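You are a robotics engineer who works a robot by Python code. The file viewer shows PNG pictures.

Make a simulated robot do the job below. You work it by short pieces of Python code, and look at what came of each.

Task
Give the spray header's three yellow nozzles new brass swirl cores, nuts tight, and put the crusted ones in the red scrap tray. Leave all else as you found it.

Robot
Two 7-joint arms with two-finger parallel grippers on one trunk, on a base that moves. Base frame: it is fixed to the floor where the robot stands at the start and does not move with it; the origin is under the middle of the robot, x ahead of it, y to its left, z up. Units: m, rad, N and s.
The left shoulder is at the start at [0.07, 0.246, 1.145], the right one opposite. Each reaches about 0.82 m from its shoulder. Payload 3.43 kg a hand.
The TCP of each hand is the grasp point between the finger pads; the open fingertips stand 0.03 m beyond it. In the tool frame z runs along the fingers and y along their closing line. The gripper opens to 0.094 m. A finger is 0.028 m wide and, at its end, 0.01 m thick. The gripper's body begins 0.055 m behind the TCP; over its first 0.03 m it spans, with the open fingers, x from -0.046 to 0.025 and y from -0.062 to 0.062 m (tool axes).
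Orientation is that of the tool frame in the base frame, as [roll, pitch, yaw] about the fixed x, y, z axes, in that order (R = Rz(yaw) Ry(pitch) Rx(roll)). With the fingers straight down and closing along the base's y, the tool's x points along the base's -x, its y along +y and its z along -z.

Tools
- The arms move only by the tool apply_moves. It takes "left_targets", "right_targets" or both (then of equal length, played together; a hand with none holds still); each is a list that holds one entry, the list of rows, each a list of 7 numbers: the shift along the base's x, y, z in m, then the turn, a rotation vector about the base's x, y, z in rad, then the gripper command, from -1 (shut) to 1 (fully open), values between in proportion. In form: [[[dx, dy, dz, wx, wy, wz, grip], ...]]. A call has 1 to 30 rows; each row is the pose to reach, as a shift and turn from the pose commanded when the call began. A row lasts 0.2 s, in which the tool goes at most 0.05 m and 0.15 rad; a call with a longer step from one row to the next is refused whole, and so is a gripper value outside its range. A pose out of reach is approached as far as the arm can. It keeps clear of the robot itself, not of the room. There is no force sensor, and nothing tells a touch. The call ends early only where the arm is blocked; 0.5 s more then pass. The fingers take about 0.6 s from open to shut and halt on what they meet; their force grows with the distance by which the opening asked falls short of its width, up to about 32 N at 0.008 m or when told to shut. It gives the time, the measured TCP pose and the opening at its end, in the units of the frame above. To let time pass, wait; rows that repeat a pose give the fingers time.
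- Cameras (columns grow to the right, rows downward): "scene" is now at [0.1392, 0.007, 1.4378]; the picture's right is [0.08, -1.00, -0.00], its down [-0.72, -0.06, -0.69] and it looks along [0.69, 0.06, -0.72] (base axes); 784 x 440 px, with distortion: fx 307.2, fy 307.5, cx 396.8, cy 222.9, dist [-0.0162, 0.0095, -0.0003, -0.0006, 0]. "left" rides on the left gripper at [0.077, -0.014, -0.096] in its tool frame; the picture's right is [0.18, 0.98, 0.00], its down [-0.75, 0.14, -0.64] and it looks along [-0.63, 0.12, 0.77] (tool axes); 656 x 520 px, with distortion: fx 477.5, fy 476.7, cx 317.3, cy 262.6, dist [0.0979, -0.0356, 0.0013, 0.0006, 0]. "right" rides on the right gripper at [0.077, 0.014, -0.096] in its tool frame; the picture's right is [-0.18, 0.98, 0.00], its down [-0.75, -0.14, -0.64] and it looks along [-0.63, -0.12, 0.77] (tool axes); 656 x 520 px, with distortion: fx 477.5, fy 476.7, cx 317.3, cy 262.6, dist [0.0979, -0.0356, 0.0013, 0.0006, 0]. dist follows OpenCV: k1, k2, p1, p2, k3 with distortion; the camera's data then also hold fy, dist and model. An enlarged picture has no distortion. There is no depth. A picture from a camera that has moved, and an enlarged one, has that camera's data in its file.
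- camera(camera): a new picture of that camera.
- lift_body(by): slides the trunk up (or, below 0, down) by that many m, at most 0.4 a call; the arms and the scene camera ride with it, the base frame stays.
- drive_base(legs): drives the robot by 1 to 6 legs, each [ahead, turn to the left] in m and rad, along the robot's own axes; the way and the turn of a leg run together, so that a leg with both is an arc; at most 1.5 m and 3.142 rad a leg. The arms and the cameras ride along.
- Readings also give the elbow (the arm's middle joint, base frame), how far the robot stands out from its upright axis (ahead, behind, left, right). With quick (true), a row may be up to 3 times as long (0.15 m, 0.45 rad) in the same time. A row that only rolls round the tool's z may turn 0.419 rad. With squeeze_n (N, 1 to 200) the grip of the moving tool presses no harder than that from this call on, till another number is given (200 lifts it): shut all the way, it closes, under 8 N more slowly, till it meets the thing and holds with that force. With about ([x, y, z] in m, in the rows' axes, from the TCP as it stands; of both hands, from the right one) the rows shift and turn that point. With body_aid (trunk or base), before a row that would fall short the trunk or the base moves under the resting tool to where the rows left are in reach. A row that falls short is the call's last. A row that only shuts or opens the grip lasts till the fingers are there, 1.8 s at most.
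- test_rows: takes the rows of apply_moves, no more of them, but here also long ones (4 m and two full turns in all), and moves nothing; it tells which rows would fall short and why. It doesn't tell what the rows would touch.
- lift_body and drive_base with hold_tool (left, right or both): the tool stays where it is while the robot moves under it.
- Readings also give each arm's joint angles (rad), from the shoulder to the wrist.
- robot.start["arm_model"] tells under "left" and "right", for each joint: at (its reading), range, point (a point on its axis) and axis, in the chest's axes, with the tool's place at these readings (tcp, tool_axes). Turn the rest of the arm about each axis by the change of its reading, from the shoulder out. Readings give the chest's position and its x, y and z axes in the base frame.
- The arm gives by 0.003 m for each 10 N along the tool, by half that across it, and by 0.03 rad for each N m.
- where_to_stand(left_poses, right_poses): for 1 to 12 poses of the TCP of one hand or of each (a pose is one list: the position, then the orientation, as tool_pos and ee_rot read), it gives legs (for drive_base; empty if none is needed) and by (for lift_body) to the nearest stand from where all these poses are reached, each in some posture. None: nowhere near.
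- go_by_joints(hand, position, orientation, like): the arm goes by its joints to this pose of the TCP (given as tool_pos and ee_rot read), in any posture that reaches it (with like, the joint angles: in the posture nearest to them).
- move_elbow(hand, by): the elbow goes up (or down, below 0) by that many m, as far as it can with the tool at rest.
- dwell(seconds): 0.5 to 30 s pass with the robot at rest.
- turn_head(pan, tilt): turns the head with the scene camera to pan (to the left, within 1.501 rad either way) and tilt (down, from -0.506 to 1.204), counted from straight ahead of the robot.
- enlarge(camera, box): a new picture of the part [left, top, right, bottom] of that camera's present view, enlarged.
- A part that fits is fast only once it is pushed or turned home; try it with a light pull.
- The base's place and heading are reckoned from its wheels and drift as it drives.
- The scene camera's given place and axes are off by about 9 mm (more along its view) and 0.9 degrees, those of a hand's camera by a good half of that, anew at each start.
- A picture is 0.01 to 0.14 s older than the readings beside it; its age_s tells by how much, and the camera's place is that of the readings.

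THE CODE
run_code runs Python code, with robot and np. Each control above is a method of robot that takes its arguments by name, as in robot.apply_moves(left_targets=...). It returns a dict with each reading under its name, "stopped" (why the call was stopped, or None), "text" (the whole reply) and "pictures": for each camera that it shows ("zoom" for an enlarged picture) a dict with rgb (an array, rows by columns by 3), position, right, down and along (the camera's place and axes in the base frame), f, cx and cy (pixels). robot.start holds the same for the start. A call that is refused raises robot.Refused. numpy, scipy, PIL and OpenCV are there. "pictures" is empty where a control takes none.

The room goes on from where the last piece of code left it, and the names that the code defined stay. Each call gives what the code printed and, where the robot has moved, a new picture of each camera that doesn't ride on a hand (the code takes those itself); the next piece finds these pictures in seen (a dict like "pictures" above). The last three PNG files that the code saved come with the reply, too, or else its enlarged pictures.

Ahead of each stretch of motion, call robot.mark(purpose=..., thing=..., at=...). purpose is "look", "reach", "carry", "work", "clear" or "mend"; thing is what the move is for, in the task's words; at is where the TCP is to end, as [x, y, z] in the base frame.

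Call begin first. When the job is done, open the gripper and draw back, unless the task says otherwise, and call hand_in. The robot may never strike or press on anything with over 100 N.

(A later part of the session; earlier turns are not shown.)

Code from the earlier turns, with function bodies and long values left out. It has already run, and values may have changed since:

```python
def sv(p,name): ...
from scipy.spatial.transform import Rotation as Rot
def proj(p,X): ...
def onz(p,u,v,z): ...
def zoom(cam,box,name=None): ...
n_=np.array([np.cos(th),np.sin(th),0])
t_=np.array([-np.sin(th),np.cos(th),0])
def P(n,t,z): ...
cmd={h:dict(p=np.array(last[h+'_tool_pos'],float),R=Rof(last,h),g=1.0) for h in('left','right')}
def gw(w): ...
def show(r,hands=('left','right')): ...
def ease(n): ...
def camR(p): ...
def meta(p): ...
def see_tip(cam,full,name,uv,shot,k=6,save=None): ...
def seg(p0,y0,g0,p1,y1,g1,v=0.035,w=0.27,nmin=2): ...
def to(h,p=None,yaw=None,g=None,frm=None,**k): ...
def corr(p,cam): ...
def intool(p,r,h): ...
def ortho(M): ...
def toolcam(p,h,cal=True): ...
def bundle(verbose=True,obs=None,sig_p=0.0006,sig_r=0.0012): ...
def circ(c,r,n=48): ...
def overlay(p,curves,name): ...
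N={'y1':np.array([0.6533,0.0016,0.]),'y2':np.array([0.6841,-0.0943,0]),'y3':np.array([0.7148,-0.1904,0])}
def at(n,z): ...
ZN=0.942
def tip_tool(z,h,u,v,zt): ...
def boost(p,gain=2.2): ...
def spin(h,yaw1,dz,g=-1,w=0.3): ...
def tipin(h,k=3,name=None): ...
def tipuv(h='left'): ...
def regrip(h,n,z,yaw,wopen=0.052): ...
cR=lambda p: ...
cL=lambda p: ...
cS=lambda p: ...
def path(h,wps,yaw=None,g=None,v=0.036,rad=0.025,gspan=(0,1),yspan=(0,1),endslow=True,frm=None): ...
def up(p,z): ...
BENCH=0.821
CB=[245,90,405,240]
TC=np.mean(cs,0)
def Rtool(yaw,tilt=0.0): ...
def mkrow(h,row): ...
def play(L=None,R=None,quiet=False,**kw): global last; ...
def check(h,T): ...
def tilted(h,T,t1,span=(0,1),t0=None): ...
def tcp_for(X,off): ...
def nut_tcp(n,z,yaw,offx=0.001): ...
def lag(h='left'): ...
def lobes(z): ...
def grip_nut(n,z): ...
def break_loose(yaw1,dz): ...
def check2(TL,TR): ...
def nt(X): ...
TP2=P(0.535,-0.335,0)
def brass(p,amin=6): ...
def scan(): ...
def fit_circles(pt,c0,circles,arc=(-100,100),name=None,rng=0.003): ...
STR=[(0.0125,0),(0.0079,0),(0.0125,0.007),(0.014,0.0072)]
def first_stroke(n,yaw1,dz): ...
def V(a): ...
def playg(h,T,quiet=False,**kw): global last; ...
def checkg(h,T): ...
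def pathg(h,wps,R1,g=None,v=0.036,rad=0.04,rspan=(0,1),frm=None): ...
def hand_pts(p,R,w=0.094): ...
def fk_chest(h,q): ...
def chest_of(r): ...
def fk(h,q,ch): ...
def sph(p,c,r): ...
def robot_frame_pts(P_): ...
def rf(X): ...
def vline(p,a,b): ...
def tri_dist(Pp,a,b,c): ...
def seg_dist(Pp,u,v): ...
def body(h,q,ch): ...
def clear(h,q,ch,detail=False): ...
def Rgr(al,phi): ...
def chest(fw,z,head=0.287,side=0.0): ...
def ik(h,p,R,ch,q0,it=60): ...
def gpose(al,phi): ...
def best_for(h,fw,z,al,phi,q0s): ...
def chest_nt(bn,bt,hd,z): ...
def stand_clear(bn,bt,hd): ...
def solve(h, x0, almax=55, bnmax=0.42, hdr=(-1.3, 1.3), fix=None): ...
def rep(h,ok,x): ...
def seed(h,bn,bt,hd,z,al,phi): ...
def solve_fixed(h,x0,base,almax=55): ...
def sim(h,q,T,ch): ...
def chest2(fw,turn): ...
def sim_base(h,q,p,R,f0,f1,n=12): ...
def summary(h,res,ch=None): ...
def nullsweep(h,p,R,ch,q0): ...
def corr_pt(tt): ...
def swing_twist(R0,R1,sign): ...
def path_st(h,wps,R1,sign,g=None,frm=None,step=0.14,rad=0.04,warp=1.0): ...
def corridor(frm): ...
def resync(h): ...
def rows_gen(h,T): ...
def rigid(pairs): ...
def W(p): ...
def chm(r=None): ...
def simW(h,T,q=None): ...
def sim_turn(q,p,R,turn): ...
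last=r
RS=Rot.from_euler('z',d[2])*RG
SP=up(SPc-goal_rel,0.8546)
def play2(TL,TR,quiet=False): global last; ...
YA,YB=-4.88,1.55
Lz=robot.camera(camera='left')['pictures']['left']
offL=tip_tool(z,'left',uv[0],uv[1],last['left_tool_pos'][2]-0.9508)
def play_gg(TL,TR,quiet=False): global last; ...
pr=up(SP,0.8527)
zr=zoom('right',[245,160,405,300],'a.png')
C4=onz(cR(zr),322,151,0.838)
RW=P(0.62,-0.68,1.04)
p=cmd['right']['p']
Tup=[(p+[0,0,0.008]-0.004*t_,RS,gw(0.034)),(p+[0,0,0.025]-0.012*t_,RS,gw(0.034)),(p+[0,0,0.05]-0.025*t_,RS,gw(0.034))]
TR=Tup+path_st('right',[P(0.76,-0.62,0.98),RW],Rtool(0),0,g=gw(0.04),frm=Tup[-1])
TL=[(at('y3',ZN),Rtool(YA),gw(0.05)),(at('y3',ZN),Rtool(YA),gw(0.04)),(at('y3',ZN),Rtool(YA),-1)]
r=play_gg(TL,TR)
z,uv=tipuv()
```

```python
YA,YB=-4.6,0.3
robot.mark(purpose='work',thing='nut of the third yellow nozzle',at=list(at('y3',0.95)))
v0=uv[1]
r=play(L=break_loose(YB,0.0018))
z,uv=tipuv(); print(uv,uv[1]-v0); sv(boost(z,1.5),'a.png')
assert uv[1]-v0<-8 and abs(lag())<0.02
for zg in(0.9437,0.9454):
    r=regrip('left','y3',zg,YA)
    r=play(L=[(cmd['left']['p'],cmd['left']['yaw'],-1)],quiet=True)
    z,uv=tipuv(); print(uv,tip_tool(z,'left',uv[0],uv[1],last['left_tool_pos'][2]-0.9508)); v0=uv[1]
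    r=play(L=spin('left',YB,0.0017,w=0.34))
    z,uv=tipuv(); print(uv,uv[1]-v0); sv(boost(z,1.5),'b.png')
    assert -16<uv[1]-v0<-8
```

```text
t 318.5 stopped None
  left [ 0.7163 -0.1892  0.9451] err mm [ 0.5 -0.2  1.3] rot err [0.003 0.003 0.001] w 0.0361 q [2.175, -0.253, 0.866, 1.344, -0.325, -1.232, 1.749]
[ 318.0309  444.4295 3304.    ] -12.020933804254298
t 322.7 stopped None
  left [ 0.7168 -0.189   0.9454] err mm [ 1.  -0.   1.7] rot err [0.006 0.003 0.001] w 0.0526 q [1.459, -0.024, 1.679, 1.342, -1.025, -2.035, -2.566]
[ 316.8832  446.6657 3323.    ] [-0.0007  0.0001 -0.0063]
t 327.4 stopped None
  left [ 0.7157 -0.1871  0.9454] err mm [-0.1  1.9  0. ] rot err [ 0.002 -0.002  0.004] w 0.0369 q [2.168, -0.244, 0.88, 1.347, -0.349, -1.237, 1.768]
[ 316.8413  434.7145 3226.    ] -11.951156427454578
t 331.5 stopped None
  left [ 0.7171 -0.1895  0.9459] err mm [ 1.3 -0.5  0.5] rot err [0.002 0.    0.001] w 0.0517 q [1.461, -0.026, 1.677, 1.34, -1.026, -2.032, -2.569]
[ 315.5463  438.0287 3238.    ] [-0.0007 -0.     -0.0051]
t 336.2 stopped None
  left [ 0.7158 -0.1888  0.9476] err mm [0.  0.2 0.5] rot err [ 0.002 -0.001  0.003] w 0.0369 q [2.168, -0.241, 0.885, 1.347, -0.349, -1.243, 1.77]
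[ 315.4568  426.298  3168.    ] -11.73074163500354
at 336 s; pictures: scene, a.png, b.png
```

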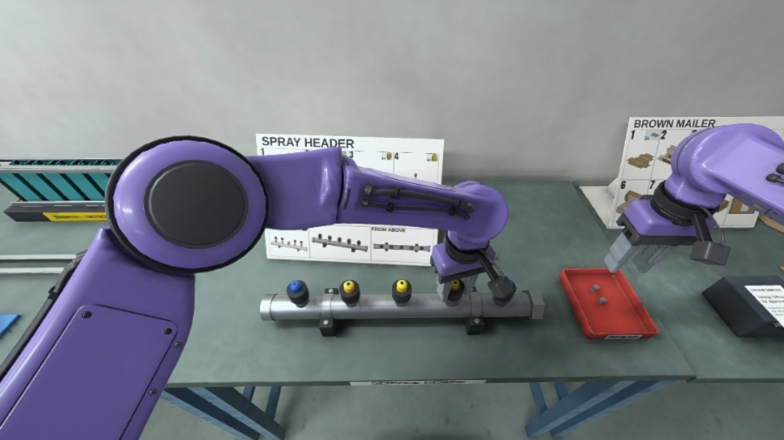

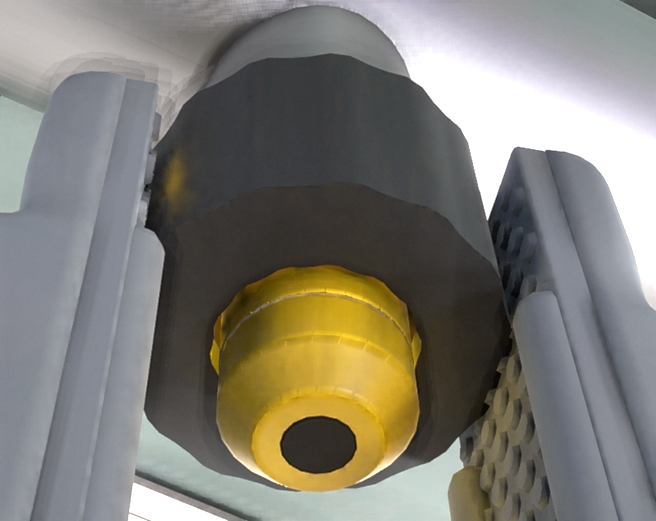

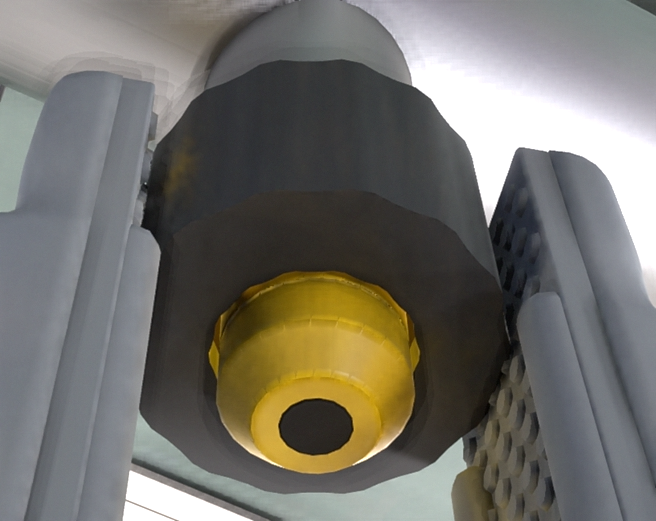

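```python
r=regrip('left','y3',0.947,YA)
r=play(L=[(cmd['left']['p'],cmd['left']['yaw'],-1)],quiet=True)
z,uv=tipuv(); NO3=tip_tool(z,'left',uv[0],uv[1],0.947+0.0005-0.9508); print(uv,NO3); v0=uv[1]; Y3G=dict(z=z,uv=uv,r=last); sv(boost(z,1.5),'a.png')
r=play(L=spin('left',0.0,0.0035,w=0.34))
z,uv=tipuv(); print(uv,uv[1]-v0); sv(boost(z,1.5),'b.png')
```

```text
t 340.2 stopped None
  left [ 0.7171 -0.1911  0.9471] err mm [ 1.3 -2.1  0.1] rot err [0.005 0.    0.001] w 0.052 q [1.456, -0.03, 1.693, 1.339, -1.023, -2.054, -2.555]
[ 315.0531  425.1004 3166.    ] [-0.0008 -0.     -0.0033]
t 344.6 stopped None
  left [ 0.7158 -0.188   0.9506] err mm [0.  1.  0.1] rot err [0.003 0.004 0.003] w 0.0361 q [2.138, -0.213, 0.93, 1.34, -0.393, -1.292, 1.513]
[ 322.069   394.0718 3118.    ] -31.028601274688526
at 345 s; pictures: scene, a.png, b.png
```

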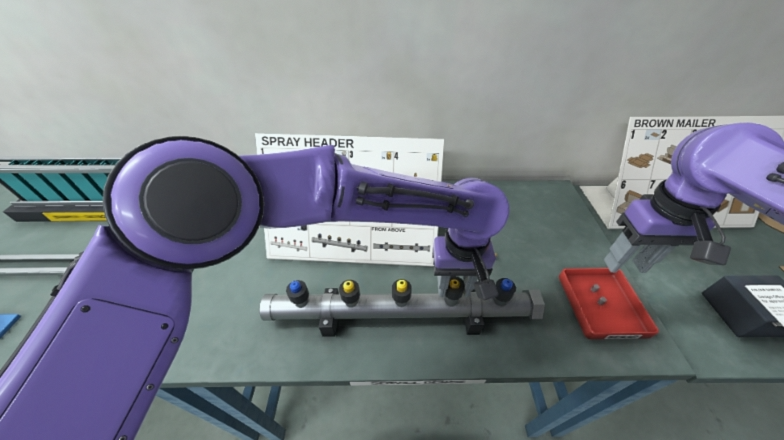

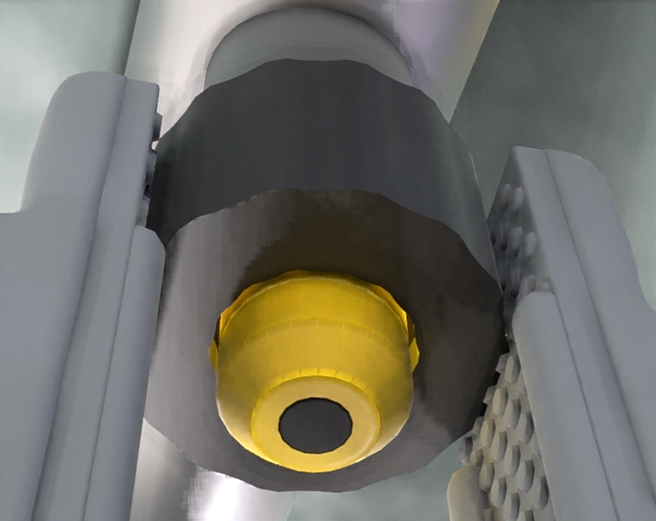

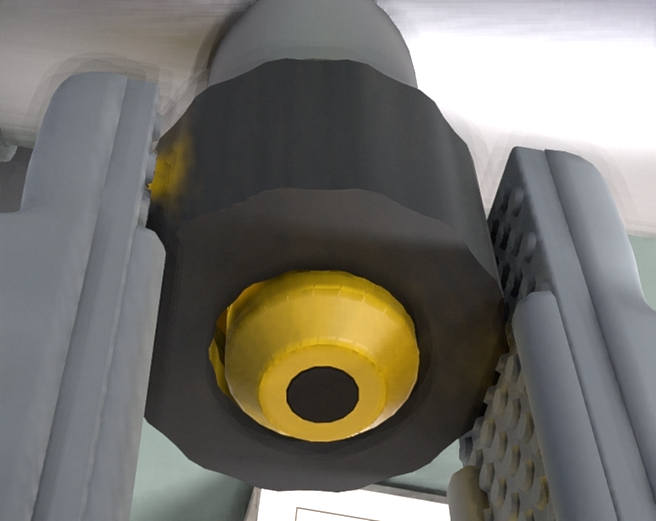

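```python
LW=P(0.60,-0.08,1.02)
robot.mark(purpose='carry',thing='nut of the third yellow nozzle (right hand: to its tip)',at=list(LW))
p=cmd['left']['p']+Rtool(0).as_matrix()@[0.0006,0.0005,0]
lift=[(p+[0,0,d],0.0,-1) for d in (0.005,0.014,0.028,0.045)]
TL=lift+path('left',[up(p,1.015),LW],rad=0.02,v=0.038,frm=lift[-1])
RN3=up(N['y3'],0)
TR=path('right',[up(RN3,1.03),up(RN3,0.995)],g=gw(0.04),rad=0.03,v=0.034)
TR=[(cmd['right']['p'],0,cmd['right']['g'])]*(len(TL)-len(TR)+2)+TR
print(len(TL),len(TR),min(np.linalg.norm(TL[min(i,len(TL)-1)][0]-TR[min(i,len(TR)-1)][0]) for i in range(20)))
if check2(TL,TR):
    r=play(L=TL,R=TR)
    sv(robot.camera(camera='right')['pictures']['right'],'a.png')
    z,uv=tipuv('right'); offR=tip_tool(z,'right',uv[0],uv[1],last['right_tool_pos'][2]-0.9508); print(uv,offR)
```

```text
14 16 0.2881319215497489
t 348.4 stopped None
  left [0.5965 0.1038 1.0191] err mm [ 0.2 -0.1 -0.9] rot err [ 0.001  0.001 -0.002] w 0.0361 q [2.583, 0.777, 0.653, 2.096, -0.606, -1.431, 1.297]
  right [ 0.7145 -0.1886  0.9954] err mm [-1.3  0.4  0.4] rot err [-0.001  0.003 -0.004] w 0.0399 q [2.232, 0.56, 0.965, 1.906, -0.672, -1.45, 1.51]
[ 320.358   173.5069 1821.    ] [-0.0027 -0.0004  0.0446]
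at 348 s; pictures: scene, a.png
```

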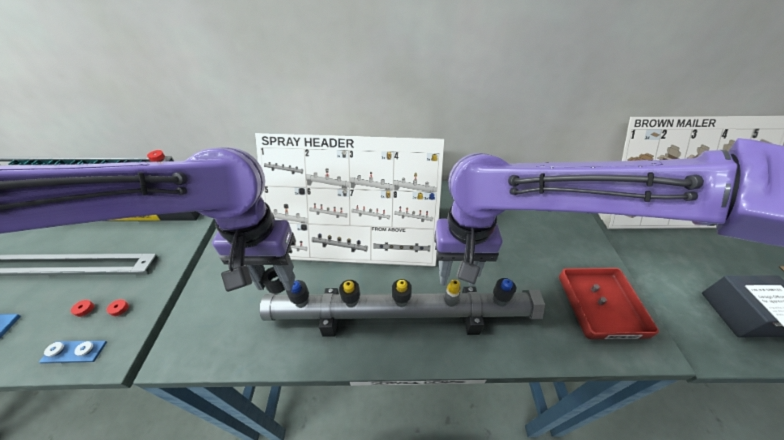

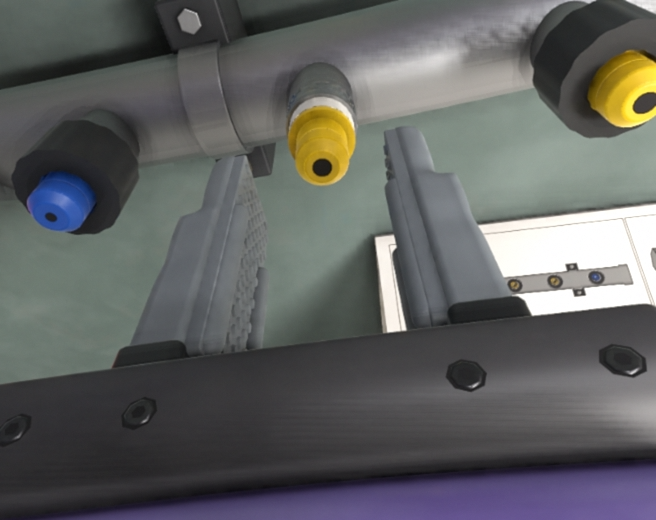

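```python
RN3=up(cmd['right']['p']+Rtool(0).as_matrix()@np.array([offR[0]-0.0003,offR[1],0]),0)
robot.mark(purpose='reach',thing='tip of the third yellow nozzle',at=list(up(RN3,0.9645)))
r=play(R=to('right',up(RN3,0.9645),v=0.014),quiet=True)
r=play(R=[(cmd['right']['p'],0,-1)])
z,uv=tipuv('right'); print(uv,tip_tool(z,'right',uv[0],uv[1],last['right_tool_pos'][2]-0.9508)); TIP3=dict(z=z,uv=uv,r=last); sv(z,'a.png')
assert 0.016<last['right_gripper_width']<0.020
robot.mark(purpose='carry',thing='tip of the third yellow nozzle',at=list(up(TP2,0.856)))
p=cmd['right']['p'].copy()
lift=[(p+[0,0,d],0.0,-1) for d in (0.004,0.012,0.024)]
TR=lift+path('right',[up(p,1.005),up(TP2,1.0),up(TP2,0.864)],rad=0.04,v=0.03,frm=lift[-1])+[(up(TP2,z_),0,-1) for z_ in(0.859,0.856,0.855)]
if check('right',TR):
    r=play(R=TR)
    z,uv=tipuv('right'); print(uv); sv(z,'b.png')
```

```text
t 350.0 stopped None
  right [ 0.7174 -0.1873  0.9634] err mm [-1.4  1.2 -1.1] rot err [-0.001  0.003 -0.004] w 0.0179 q [2.182, 0.541, 0.93, 1.902, -0.749, -1.374, 1.494]
[ 319.9026  286.2073 2475.    ] [0.001  0.     0.0126]
t 353.6 stopped None
  right [ 0.6103 -0.1582  0.855 ] err mm [-0.6  0.7  0. ] rot err [-0.001  0.003 -0.004] w 0.0179 q [2.04, 0.305, 0.857, 2.089, -1.112, -1.037, 1.836]
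[ 320.1414  286.444  2511.    ]
at 354 s; pictures: scene, a.png, b.png
```

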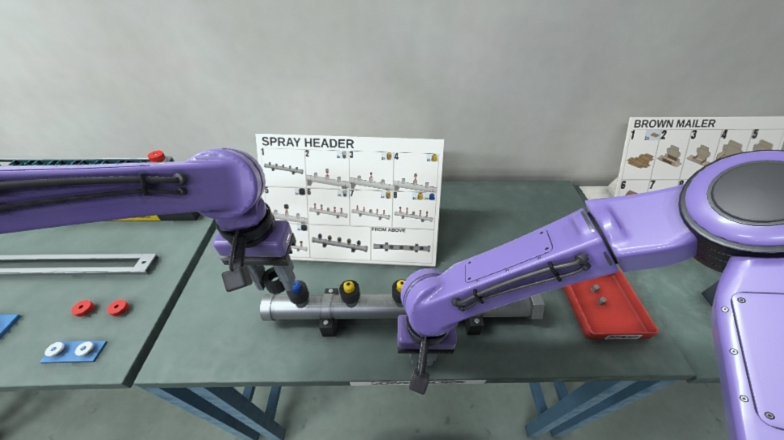

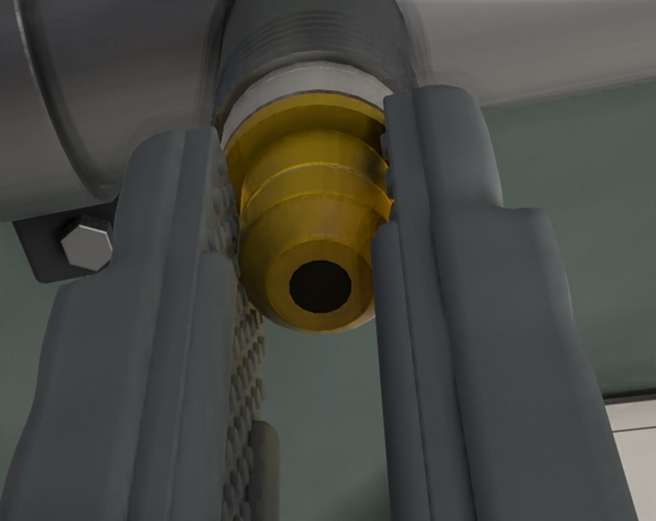

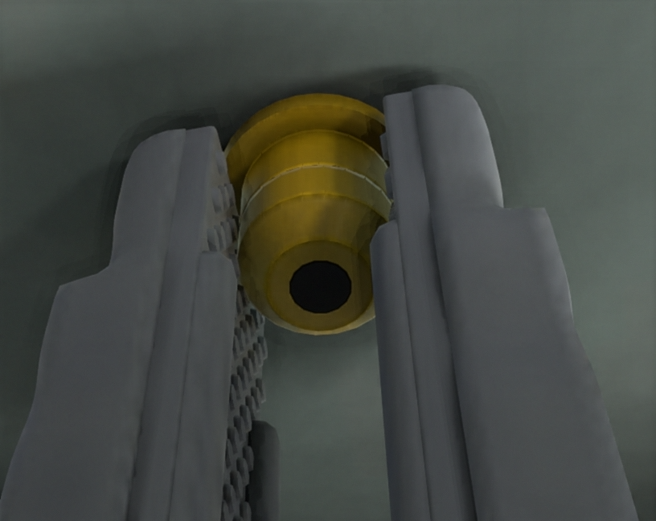

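```python
r=play(R=[(up(TP2,0.855),0,gw(0.036))],quiet=True)
z,uv=tipuv('right'); print(uv)
robot.mark(purpose='reach',thing='crusted core of the third yellow nozzle',at=list(up(RN3,0.961)))
T=path('right',[up(TP2,0.992),up(RN3,0.992),up(RN3,0.980)],g=gw(0.032),rad=0.04,v=0.032,gspan=(0.3,0.9))
r=play(R=T)
z7c=zoom('right',[250,50,390,200],'b.png')
c,s=fit_circles(toolcam(z7c,'right'),[0,0,last['right_tool_pos'][2]-0.9288],STR,arc=(-80,80),name='a.png'); print(c,s)
```

```text
[ 320.3615  292.9307 2495.    ]
t 356.7 stopped None
  right [ 0.7187 -0.1876  0.9791] err mm [-0.1  0.9 -0.9] rot err [ 0.004  0.001 -0.004] w 0.0327 q [2.208, 0.555, 0.946, 1.904, -0.714, -1.408, 1.497]
[0.0016 0.0006] 3.049845470717478
at 357 s; pictures: scene, b.png, a.png
```

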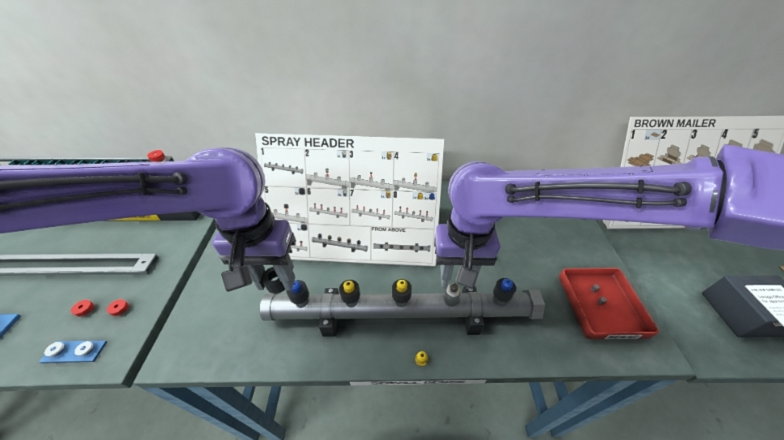

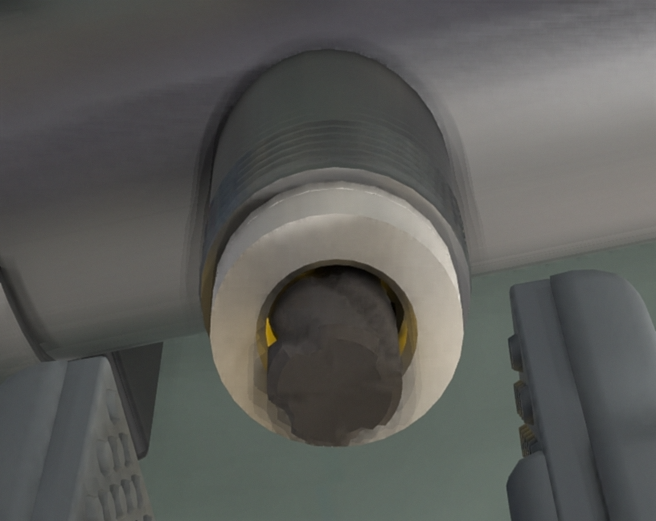

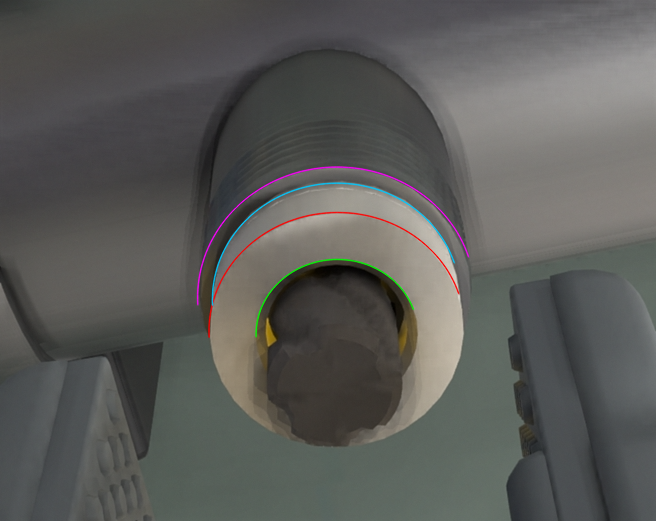

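```python
RN3c=up(cmd['right']['p']+Rtool(0).as_matrix()@np.array([0.0011,0.0004,0]),0)
r=play(R=to('right',up(RN3c,0.9617),v=0.012),quiet=True)
r=play(R=[(cmd['right']['p'],0,-1)])
zb=zoom('right',CB,'a.png')
assert 0.009<last['right_gripper_width']<0.014
TR3=TC-0.033*n_
robot.mark(purpose='carry',thing='crusted core of the third yellow nozzle',at=list(up(TR3,0.865)))
p=cmd['right']['p'].copy()
r=play(R=[(p+[0,0,d],0.0,-1) for d in (0.004,0.012,0.024,0.036)],quiet=True)
zc=zoom('right',[240,40,400,220],'b.png')
c,s=fit_circles(toolcam(zc,'right'),[0,0,last['right_tool_pos'][2]-0.9288],STR,arc=(-80,80)); print(c,s)
if s>2.3:
    T=path('right',[up(cmd['right']['p'],1.005)-0.03*t_,up(TR3+0.09*t_,1.005),up(TR3,0.94),up(TR3,0.8648)],rad=0.05,v=0.038)
    if check('right',T):
        r=play(R=T); sv(robot.camera(camera='right')['pictures']['right'],'c.png')
```

```text
t 358.2 stopped None
  right [ 0.7183 -0.1891  0.9598] err mm [ 0.7 -0.7 -1.9] rot err [ 0.002  0.001 -0.004] w 0.0112 q [2.18, 0.545, 0.925, 1.908, -0.761, -1.36, 1.494]
[0.0003 0.0001] 3.214094207023768
t 363.0 stopped None
  right [ 0.8088 -0.5223  0.8634] err mm [-1.1  0.1 -1.4] rot err [ 0.002  0.001 -0.004] w 0.0112 q [2.258, 1.375, 0.56, 1.772, -1.094, -1.447, 0.742]
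at 363 s; pictures: scene, a.png, b.png, c.png
```

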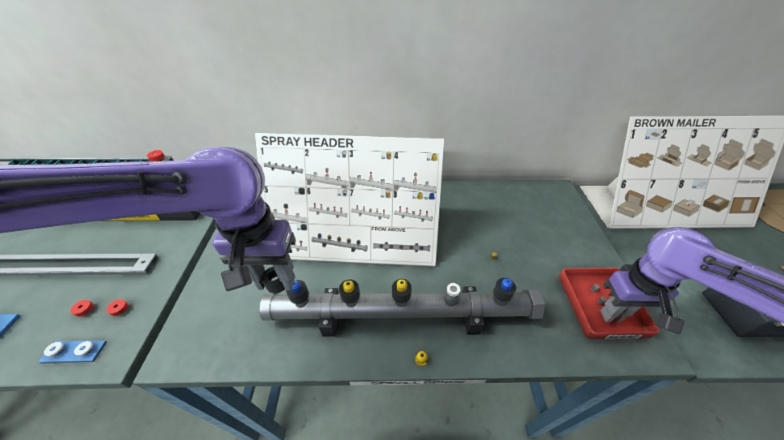

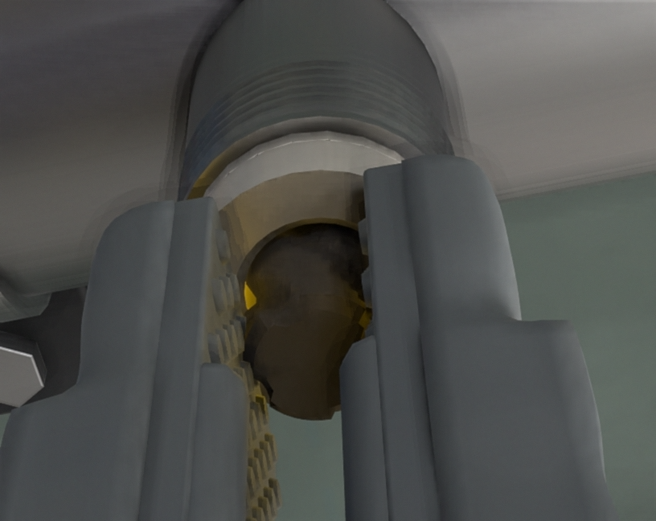

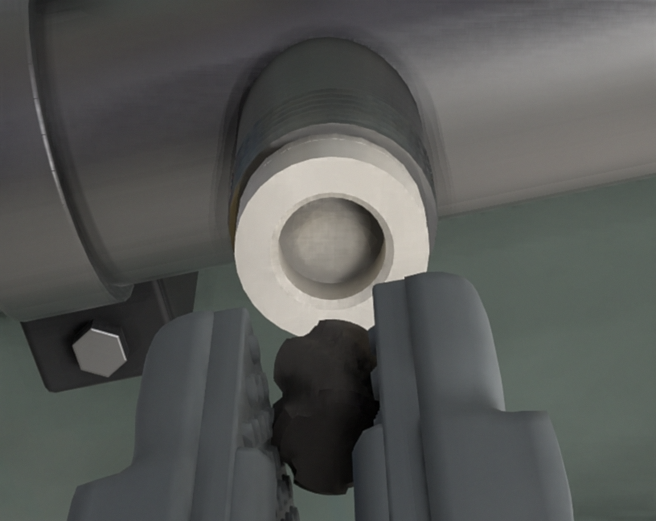

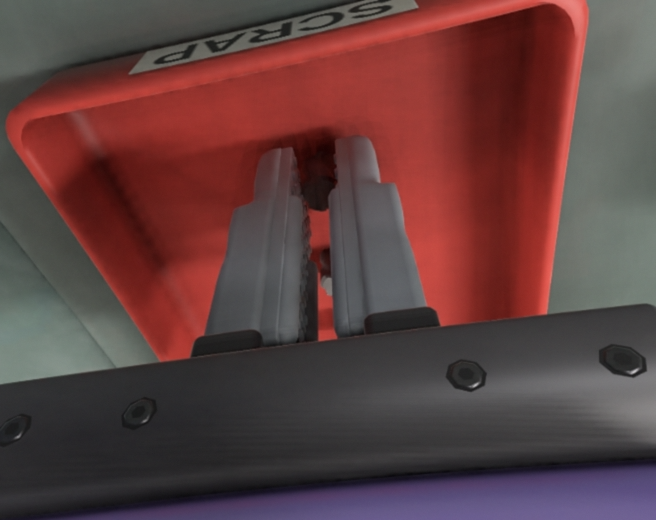

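```python
pr=cmd['right']['p'].copy()
r=play(R=[(pr,0,gw(0.022)),(pr,0,gw(0.034))],quiet=True)
robot.mark(purpose='reach',thing='third new brass swirl core',at=list(up(C4,0.8605)))
T=path('right',[up(pr,0.93),P(0.76,-0.65,0.935),up(C4,0.935),up(C4,0.892)],g=gw(0.034),rad=0.04,v=0.036)
if check('right',T):
    r=play(R=T)
    sv(robot.camera(camera='right')['pictures']['right'],'a.png')
    z8=zoom('right',[265,70,385,180],'b.png'); print(proj(cR(z8),C4))
    zoom('scene',[545,255,675,350],'c.png')
```

```text
t 366.9 stopped None
  right [ 0.9046 -0.273   0.8905] err mm [-0.1 -0.2 -1.5] rot err [ 0.002  0.003 -0.004] w 0.0343 q [1.868, 0.527, 0.862, 1.222, -0.712, -1.379, 0.901]
[[313.7583 383.1511]]
at 367 s; pictures: scene, a.png, b.png, c.png
```

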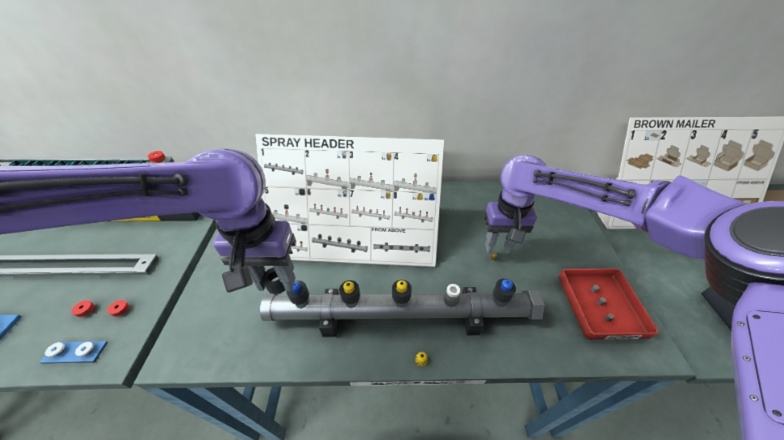

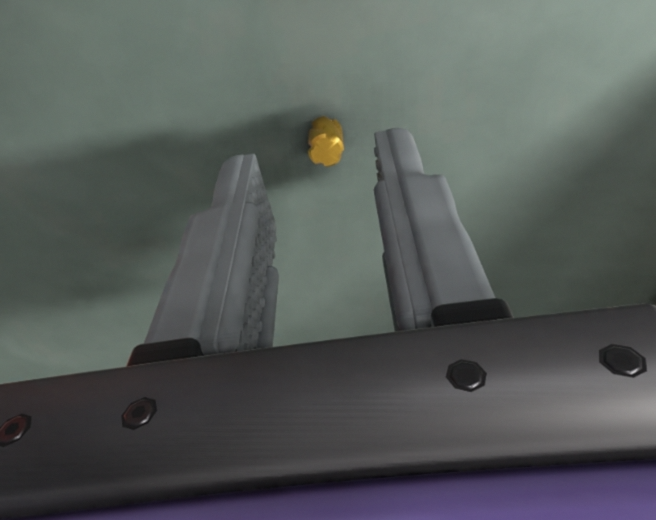

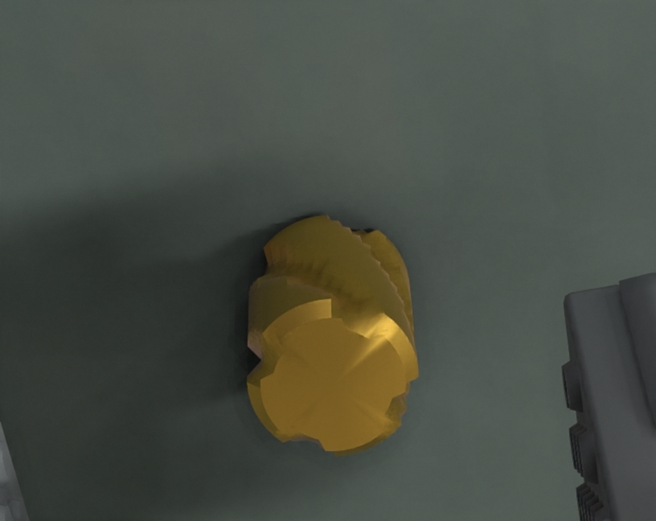

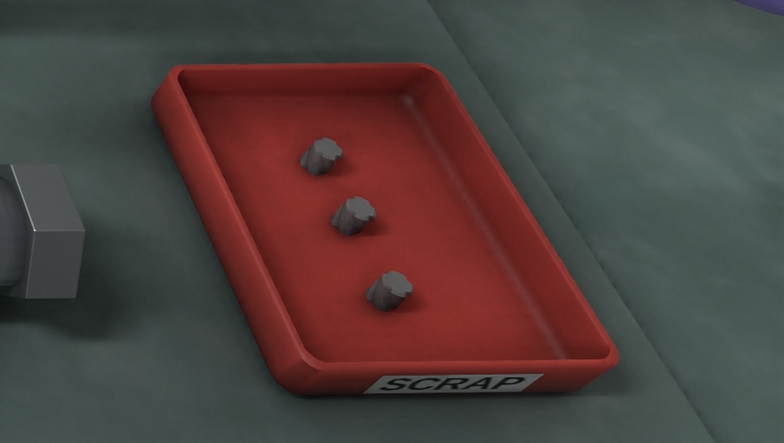

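```python
cmd['right']['p']=cmd['right']['p']+[0,0,-0.001]
off=onz(toolcam(z8,'right'),333,384,0.891-0.838); print(off); off[2]=0
g=up(cmd['right']['p']+Rtool(0).as_matrix()@off*0.9,0.861)
r=play(R=to('right',g,v=0.012),quiet=True)
za=zoom('right',CB,'a.png')
r=play(R=[(g,0,-1)])
zb=zoom('right',CB,'b.png'); ZG3=last['right_tool_pos'][2]
assert 0.009<last['right_gripper_width']<0.014
robot.mark(purpose='carry',thing='new brass swirl core into the third yellow nozzle',at=list(up(RN3c,0.962)))
T=path('right',[up(g,0.96),P(0.73,-0.49,1.01),up(RN3c,1.01),up(RN3c,0.985)],rad=0.035,v=0.036)
if check('right',T):
    r=play(R=T)
    zh=zoom('right',[245,45,405,215])
    c,s=fit_circles(toolcam(zh,'right'),[0,0,last['right_tool_pos'][2]-0.9288],STR,arc=(-80,80),name='c.png'); print(c,s)
```

```text
[-0.0015  0.0014  0.053 ]
t 368.5 stopped None
  right [ 0.9041 -0.2709  0.8599] err mm [-1.6  0.3 -1.1] rot err [ 0.002  0.001 -0.004] w 0.011 q [1.808, 0.501, 0.848, 1.185, -0.737, -1.314, 0.871]
t 371.3 stopped None
  right [ 0.7159 -0.189   0.9852] err mm [-1.7 -0.6  0.2] rot err [ 0.     0.002 -0.002] w 0.011 q [2.29, 0.504, 0.867, 1.906, -0.654, -1.342, 1.438]
[-0.0003 -0.0003] 2.9084144099432763
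at 371 s; pictures: scene, a.png, b.png, c.png
```

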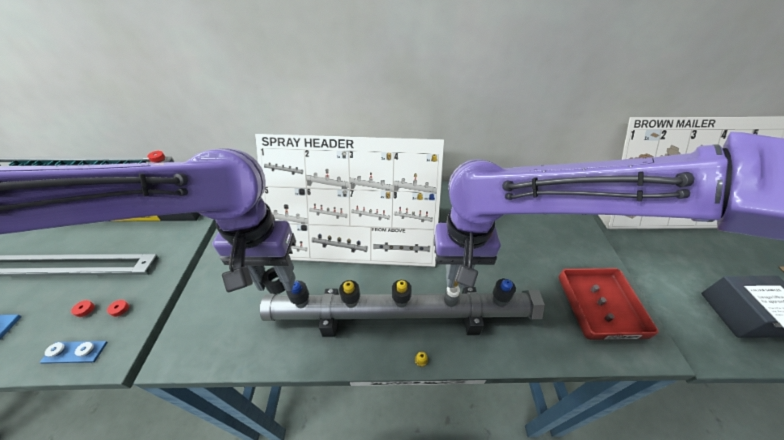

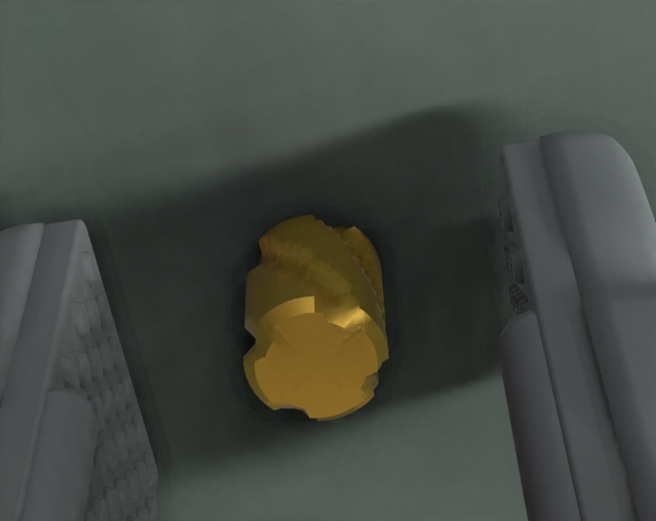

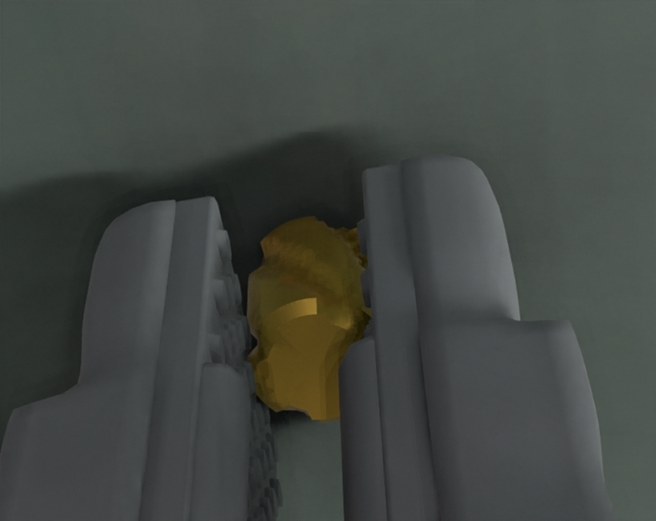

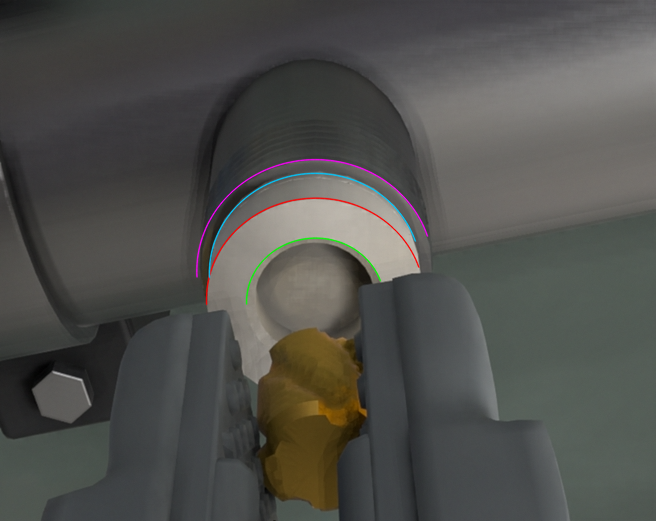

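```python
CO3=onz(toolcam(zb,'right'),319,366,0.8603-0.838); print(CO3)
g=cmd['right']['p']+Rtool(0).as_matrix()@np.array([c[0]-CO3[0],c[1]-CO3[1],0])*0.8
r=play(R=[(up(g,z_),0,-1) for z_ in(0.979,0.973,0.969,0.965,0.962,0.9598)])
zh2=zoom('right',CB,'a.png')
```

```text
[-0.0002  0.      0.0223]
t 372.8 stopped None
  right [ 0.7159 -0.1878  0.962 ] err mm [-1.9  0.8  2.2] rot err [-0.    -0.002 -0.001] w 0.011 q [2.246, 0.496, 0.853, 1.909, -0.717, -1.293, 1.442]
at 373 s; pictures: scene, a.png
```

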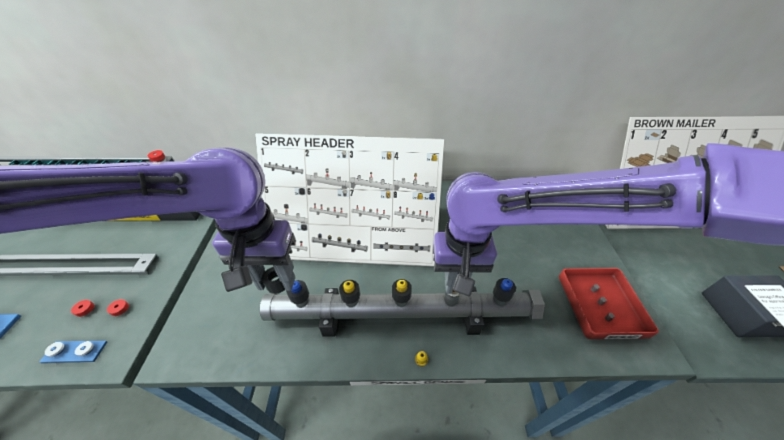

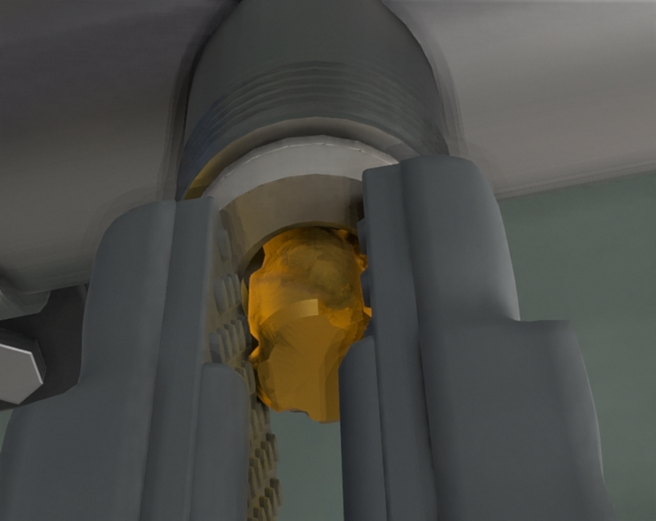

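```python
p=up(cmd['right']['p'],0.9612); RN3=up(p,0)
robot.mark(purpose='clear',thing='new core in the third yellow nozzle',at=list(up(p,0.995)))
r=play(R=[(p,0,gw(0.02)),(p,0,gw(0.034))],quiet=True)
zoom('right',CB,'a.png')
robot.mark(purpose='reach',thing='tip of the third yellow nozzle',at=list(up(TP2,0.856)))
T=path('right',[up(p,0.997),up(TP2,0.997),up(TP2,0.885)],g=gw(0.038),rad=0.035,v=0.034)
r=play(R=T)
z,uv=tipuv('right'); offR=tip_tool(z,'right',uv[0],uv[1],last['right_tool_pos'][2]-(BENCH+0.022)); print(uv,offR)
gR=cmd['right']['p']+Rtool(0).as_matrix()@np.array([offR[0]-0.0004,offR[1],0])*0.8
assert np.linalg.norm(offR[:2])<0.004
r=play(R=[(up(gR,z_),0,cmd['right']['g']) for z_ in(0.877,0.866,0.858,0.856)],quiet=True)
r=play(R=[(cmd['right']['p'],0,-1)])
z,uv=tipuv('right'); TO=tip_tool(z,'right',uv[0],uv[1],0.013); print(uv,TO)
robot.mark(purpose='carry',thing='tip of the third yellow nozzle',at=list(up(RN3,0.964)))
r=play(R=path('right',[up(gR,0.997),up(RN3,0.997),up(RN3,0.984)],rad=0.035,v=0.033))
zk=zoom('right',[240,40,400,220])
c,s=fit_circles(toolcam(zk,'right'),[0,0,last['right_tool_pos'][2]-0.9288],STR,arc=(-60,60),name='b.png'); print(c,s)
```

```text
t 375.7 stopped None
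  right [ 0.6091 -0.1587  0.8853] err mm [-1.8  0.2  0.3] rot err [-0.    -0.002 -0.003] w 0.038 q [2.196, 0.271, 0.822, 2.121, -0.965, -0.981, 1.749]
[ 322.8416  156.581  1907.    ] [0.0008 0.0006 0.0423]
t 377.4 stopped None
  right [ 0.6084 -0.1578  0.8564] err mm [-2.1  0.7  0.4] rot err [-0.001 -0.    -0.001] w 0.0179 q [2.128, 0.232, 0.787, 2.096, -1.061, -0.923, 1.78]
[ 321.3658  290.1753 2441.    ] [0.0002 0.     0.013 ]
t 379.7 stopped None
  right [ 0.7171 -0.1881  0.9843] err mm [-0.7  0.5  0.3] rot err [-0.001 -0.    -0.001] w 0.0179 q [2.286, 0.506, 0.871, 1.904, -0.658, -1.346, 1.44]
[-0.     -0.0005] 2.6073924519073484
at 380 s; pictures: scene, a.png, b.png
```

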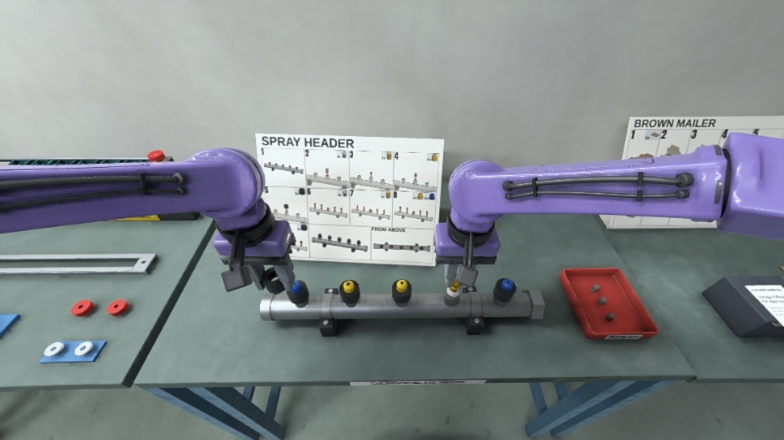

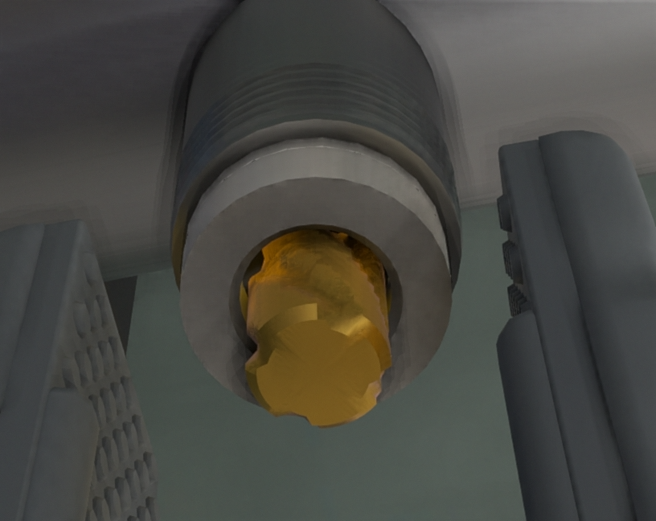

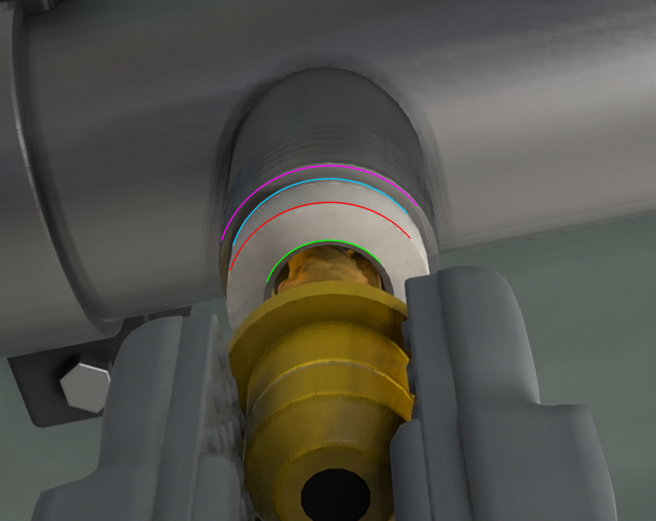

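```python
p=cmd['right']['p']+Rtool(0).as_matrix()@np.array([0.0006,-0.0005,0])
r=play(R=[(up(p,z_),0,-1) for z_ in(0.979,0.973,0.968,0.964,0.962)])
z,uv=tipuv('right'); print(uv); sv(z,'a.png')
```

```text
t 381.1 stopped None
  right [ 0.7154 -0.1899  0.9633] err mm [-1.9 -0.6  1.3] rot err [-0.    -0.002 -0.001] w 0.0179 q [2.257, 0.494, 0.846, 1.911, -0.709, -1.29, 1.436]
[ 321.3615  290.5452 2423.    ]
at 381 s; pictures: scene, a.png
```

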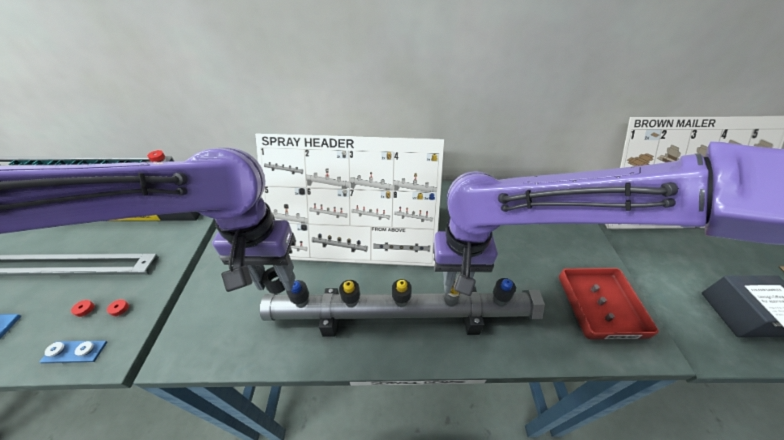

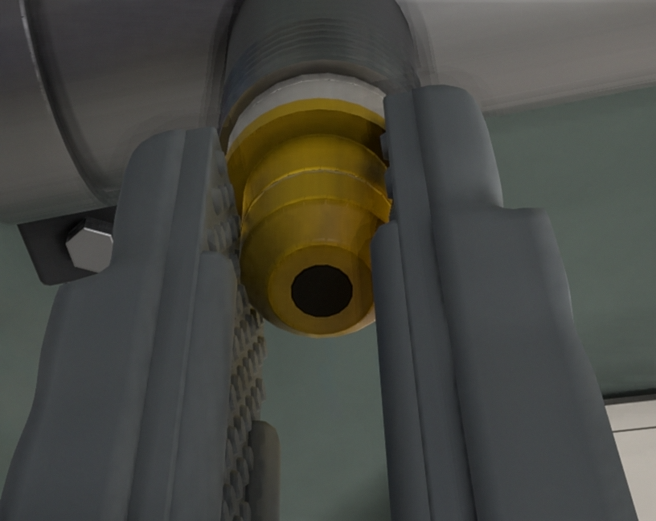

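```python
p=up(cmd['right']['p'],0.963)
RW=P(0.56,-0.68,1.06)
robot.mark(purpose='clear',thing='tip of the third yellow nozzle',at=list(RW))
r=play(R=[(p,0,gw(0.026)),(p,0,gw(0.038))],quiet=True)
z,uv=tipuv('right'); print(uv); sv(z,'b.png')
TR=path('right',[up(p,1.02),RW],g=1.0,rad=0.03,v=0.038,gspan=(0.3,1))
robot.mark(purpose='carry',thing='nut of the third yellow nozzle',at=list(at('y3',0.948)))
N['y3']=np.array([0.7162,-0.1888,0]); NO=np.array([-0.0008,0.0])
TL=path('left',[nut_tcp('y3',1.02,YB,NO[0]),nut_tcp('y3',0.991,YB,NO[0])],yaw=YB,rad=0.03,v=0.034)
TL=[(cmd['left']['p'],cmd['left']['yaw'],-1)]*2+TL
print(len(TL),len(TR),min(np.linalg.norm(TL[min(i,len(TL)-1)][0]-TR[min(i,len(TR)-1)][0]) for i in range(20)))
if check2(TL,TR):
    r=play(L=TL,R=TR)
    zl=zoom('left',[235,30,435,230])
    c,s=fit_circles(toolcam(zl,'left'),[0,0,last['left_tool_pos'][2]-0.9288],[(0.0125,0),(0.0125,0.007),(0.014,0.0072)],arc=(-60,60),name='a.png'); print(c,s,NO)
```

```text
[ 320.0834  296.6994 2445.    ]
14 11 0.2978135958356766
t 384.9 stopped None
  left [ 0.7162 -0.1902  0.9919] err mm [ 0.7 -1.   0.9] rot err [0.003 0.001 0.002] w 0.0361 q [2.244, -0.218, 0.923, 1.337, -0.267, -1.339, 1.777]
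  right [ 0.737  -0.4816  1.06  ] err mm [-1.4 -1.1  0. ] rot err [0.    0.004 0.004] w 0.094 q [2.758, 1.538, 0.696, 2.066, -0.539, -2.314, 1.388]
[-0.0008  0.0007] 3.0166657178259735 [-0.0008  0.    ]
at 385 s; pictures: scene, b.png, a.png
```

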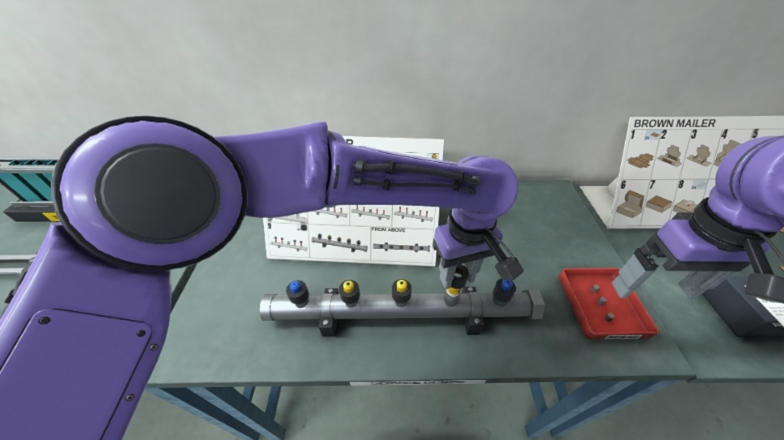

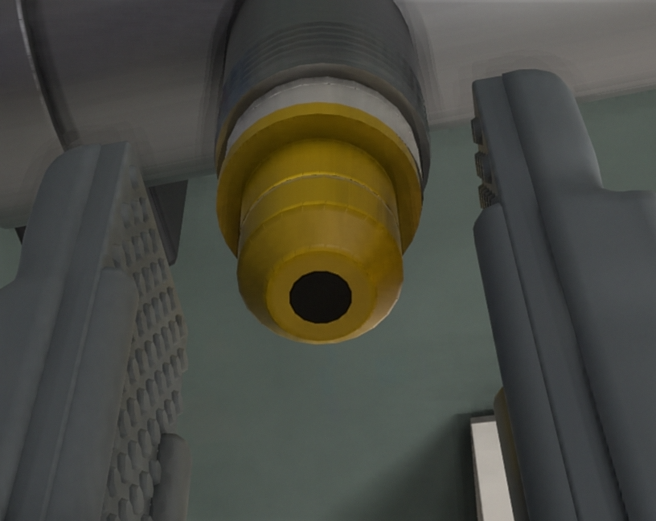

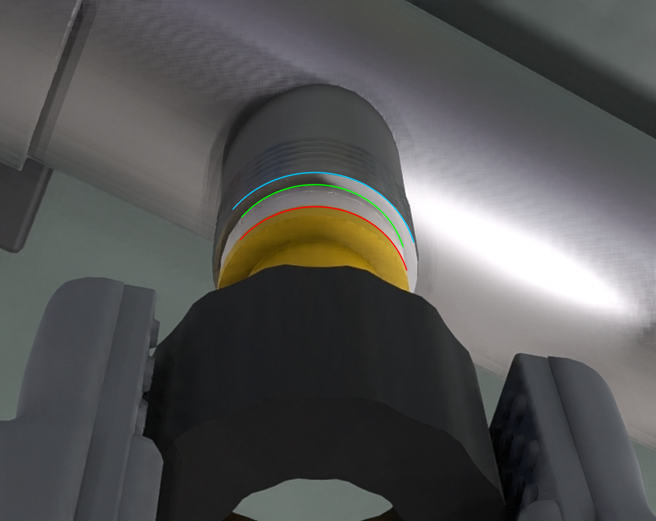

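```python
p=cmd['left']['p']+Rtool(YB).as_matrix()@np.array([c[0]-NO[0],c[1]-NO[1],0])*0.85
r=play(L=[(up(p,z_),YB,-1) for z_ in(0.985,0.976,0.967,0.960,0.954,0.950,0.946)])
z,uv=tipuv(); print(uv); sv(boost(z,1.5),'a.png')
```

```text
t 386.6 stopped None
  left [ 0.7148 -0.1891  0.9488] err mm [-0.3 -0.4  2.8] rot err [ 0.004 -0.001  0.002] w 0.0361 q [2.171, -0.241, 0.887, 1.347, -0.346, -1.246, 1.77]
[ 313.4971  417.3535 3100.    ]
at 387 s; pictures: scene, a.png
```

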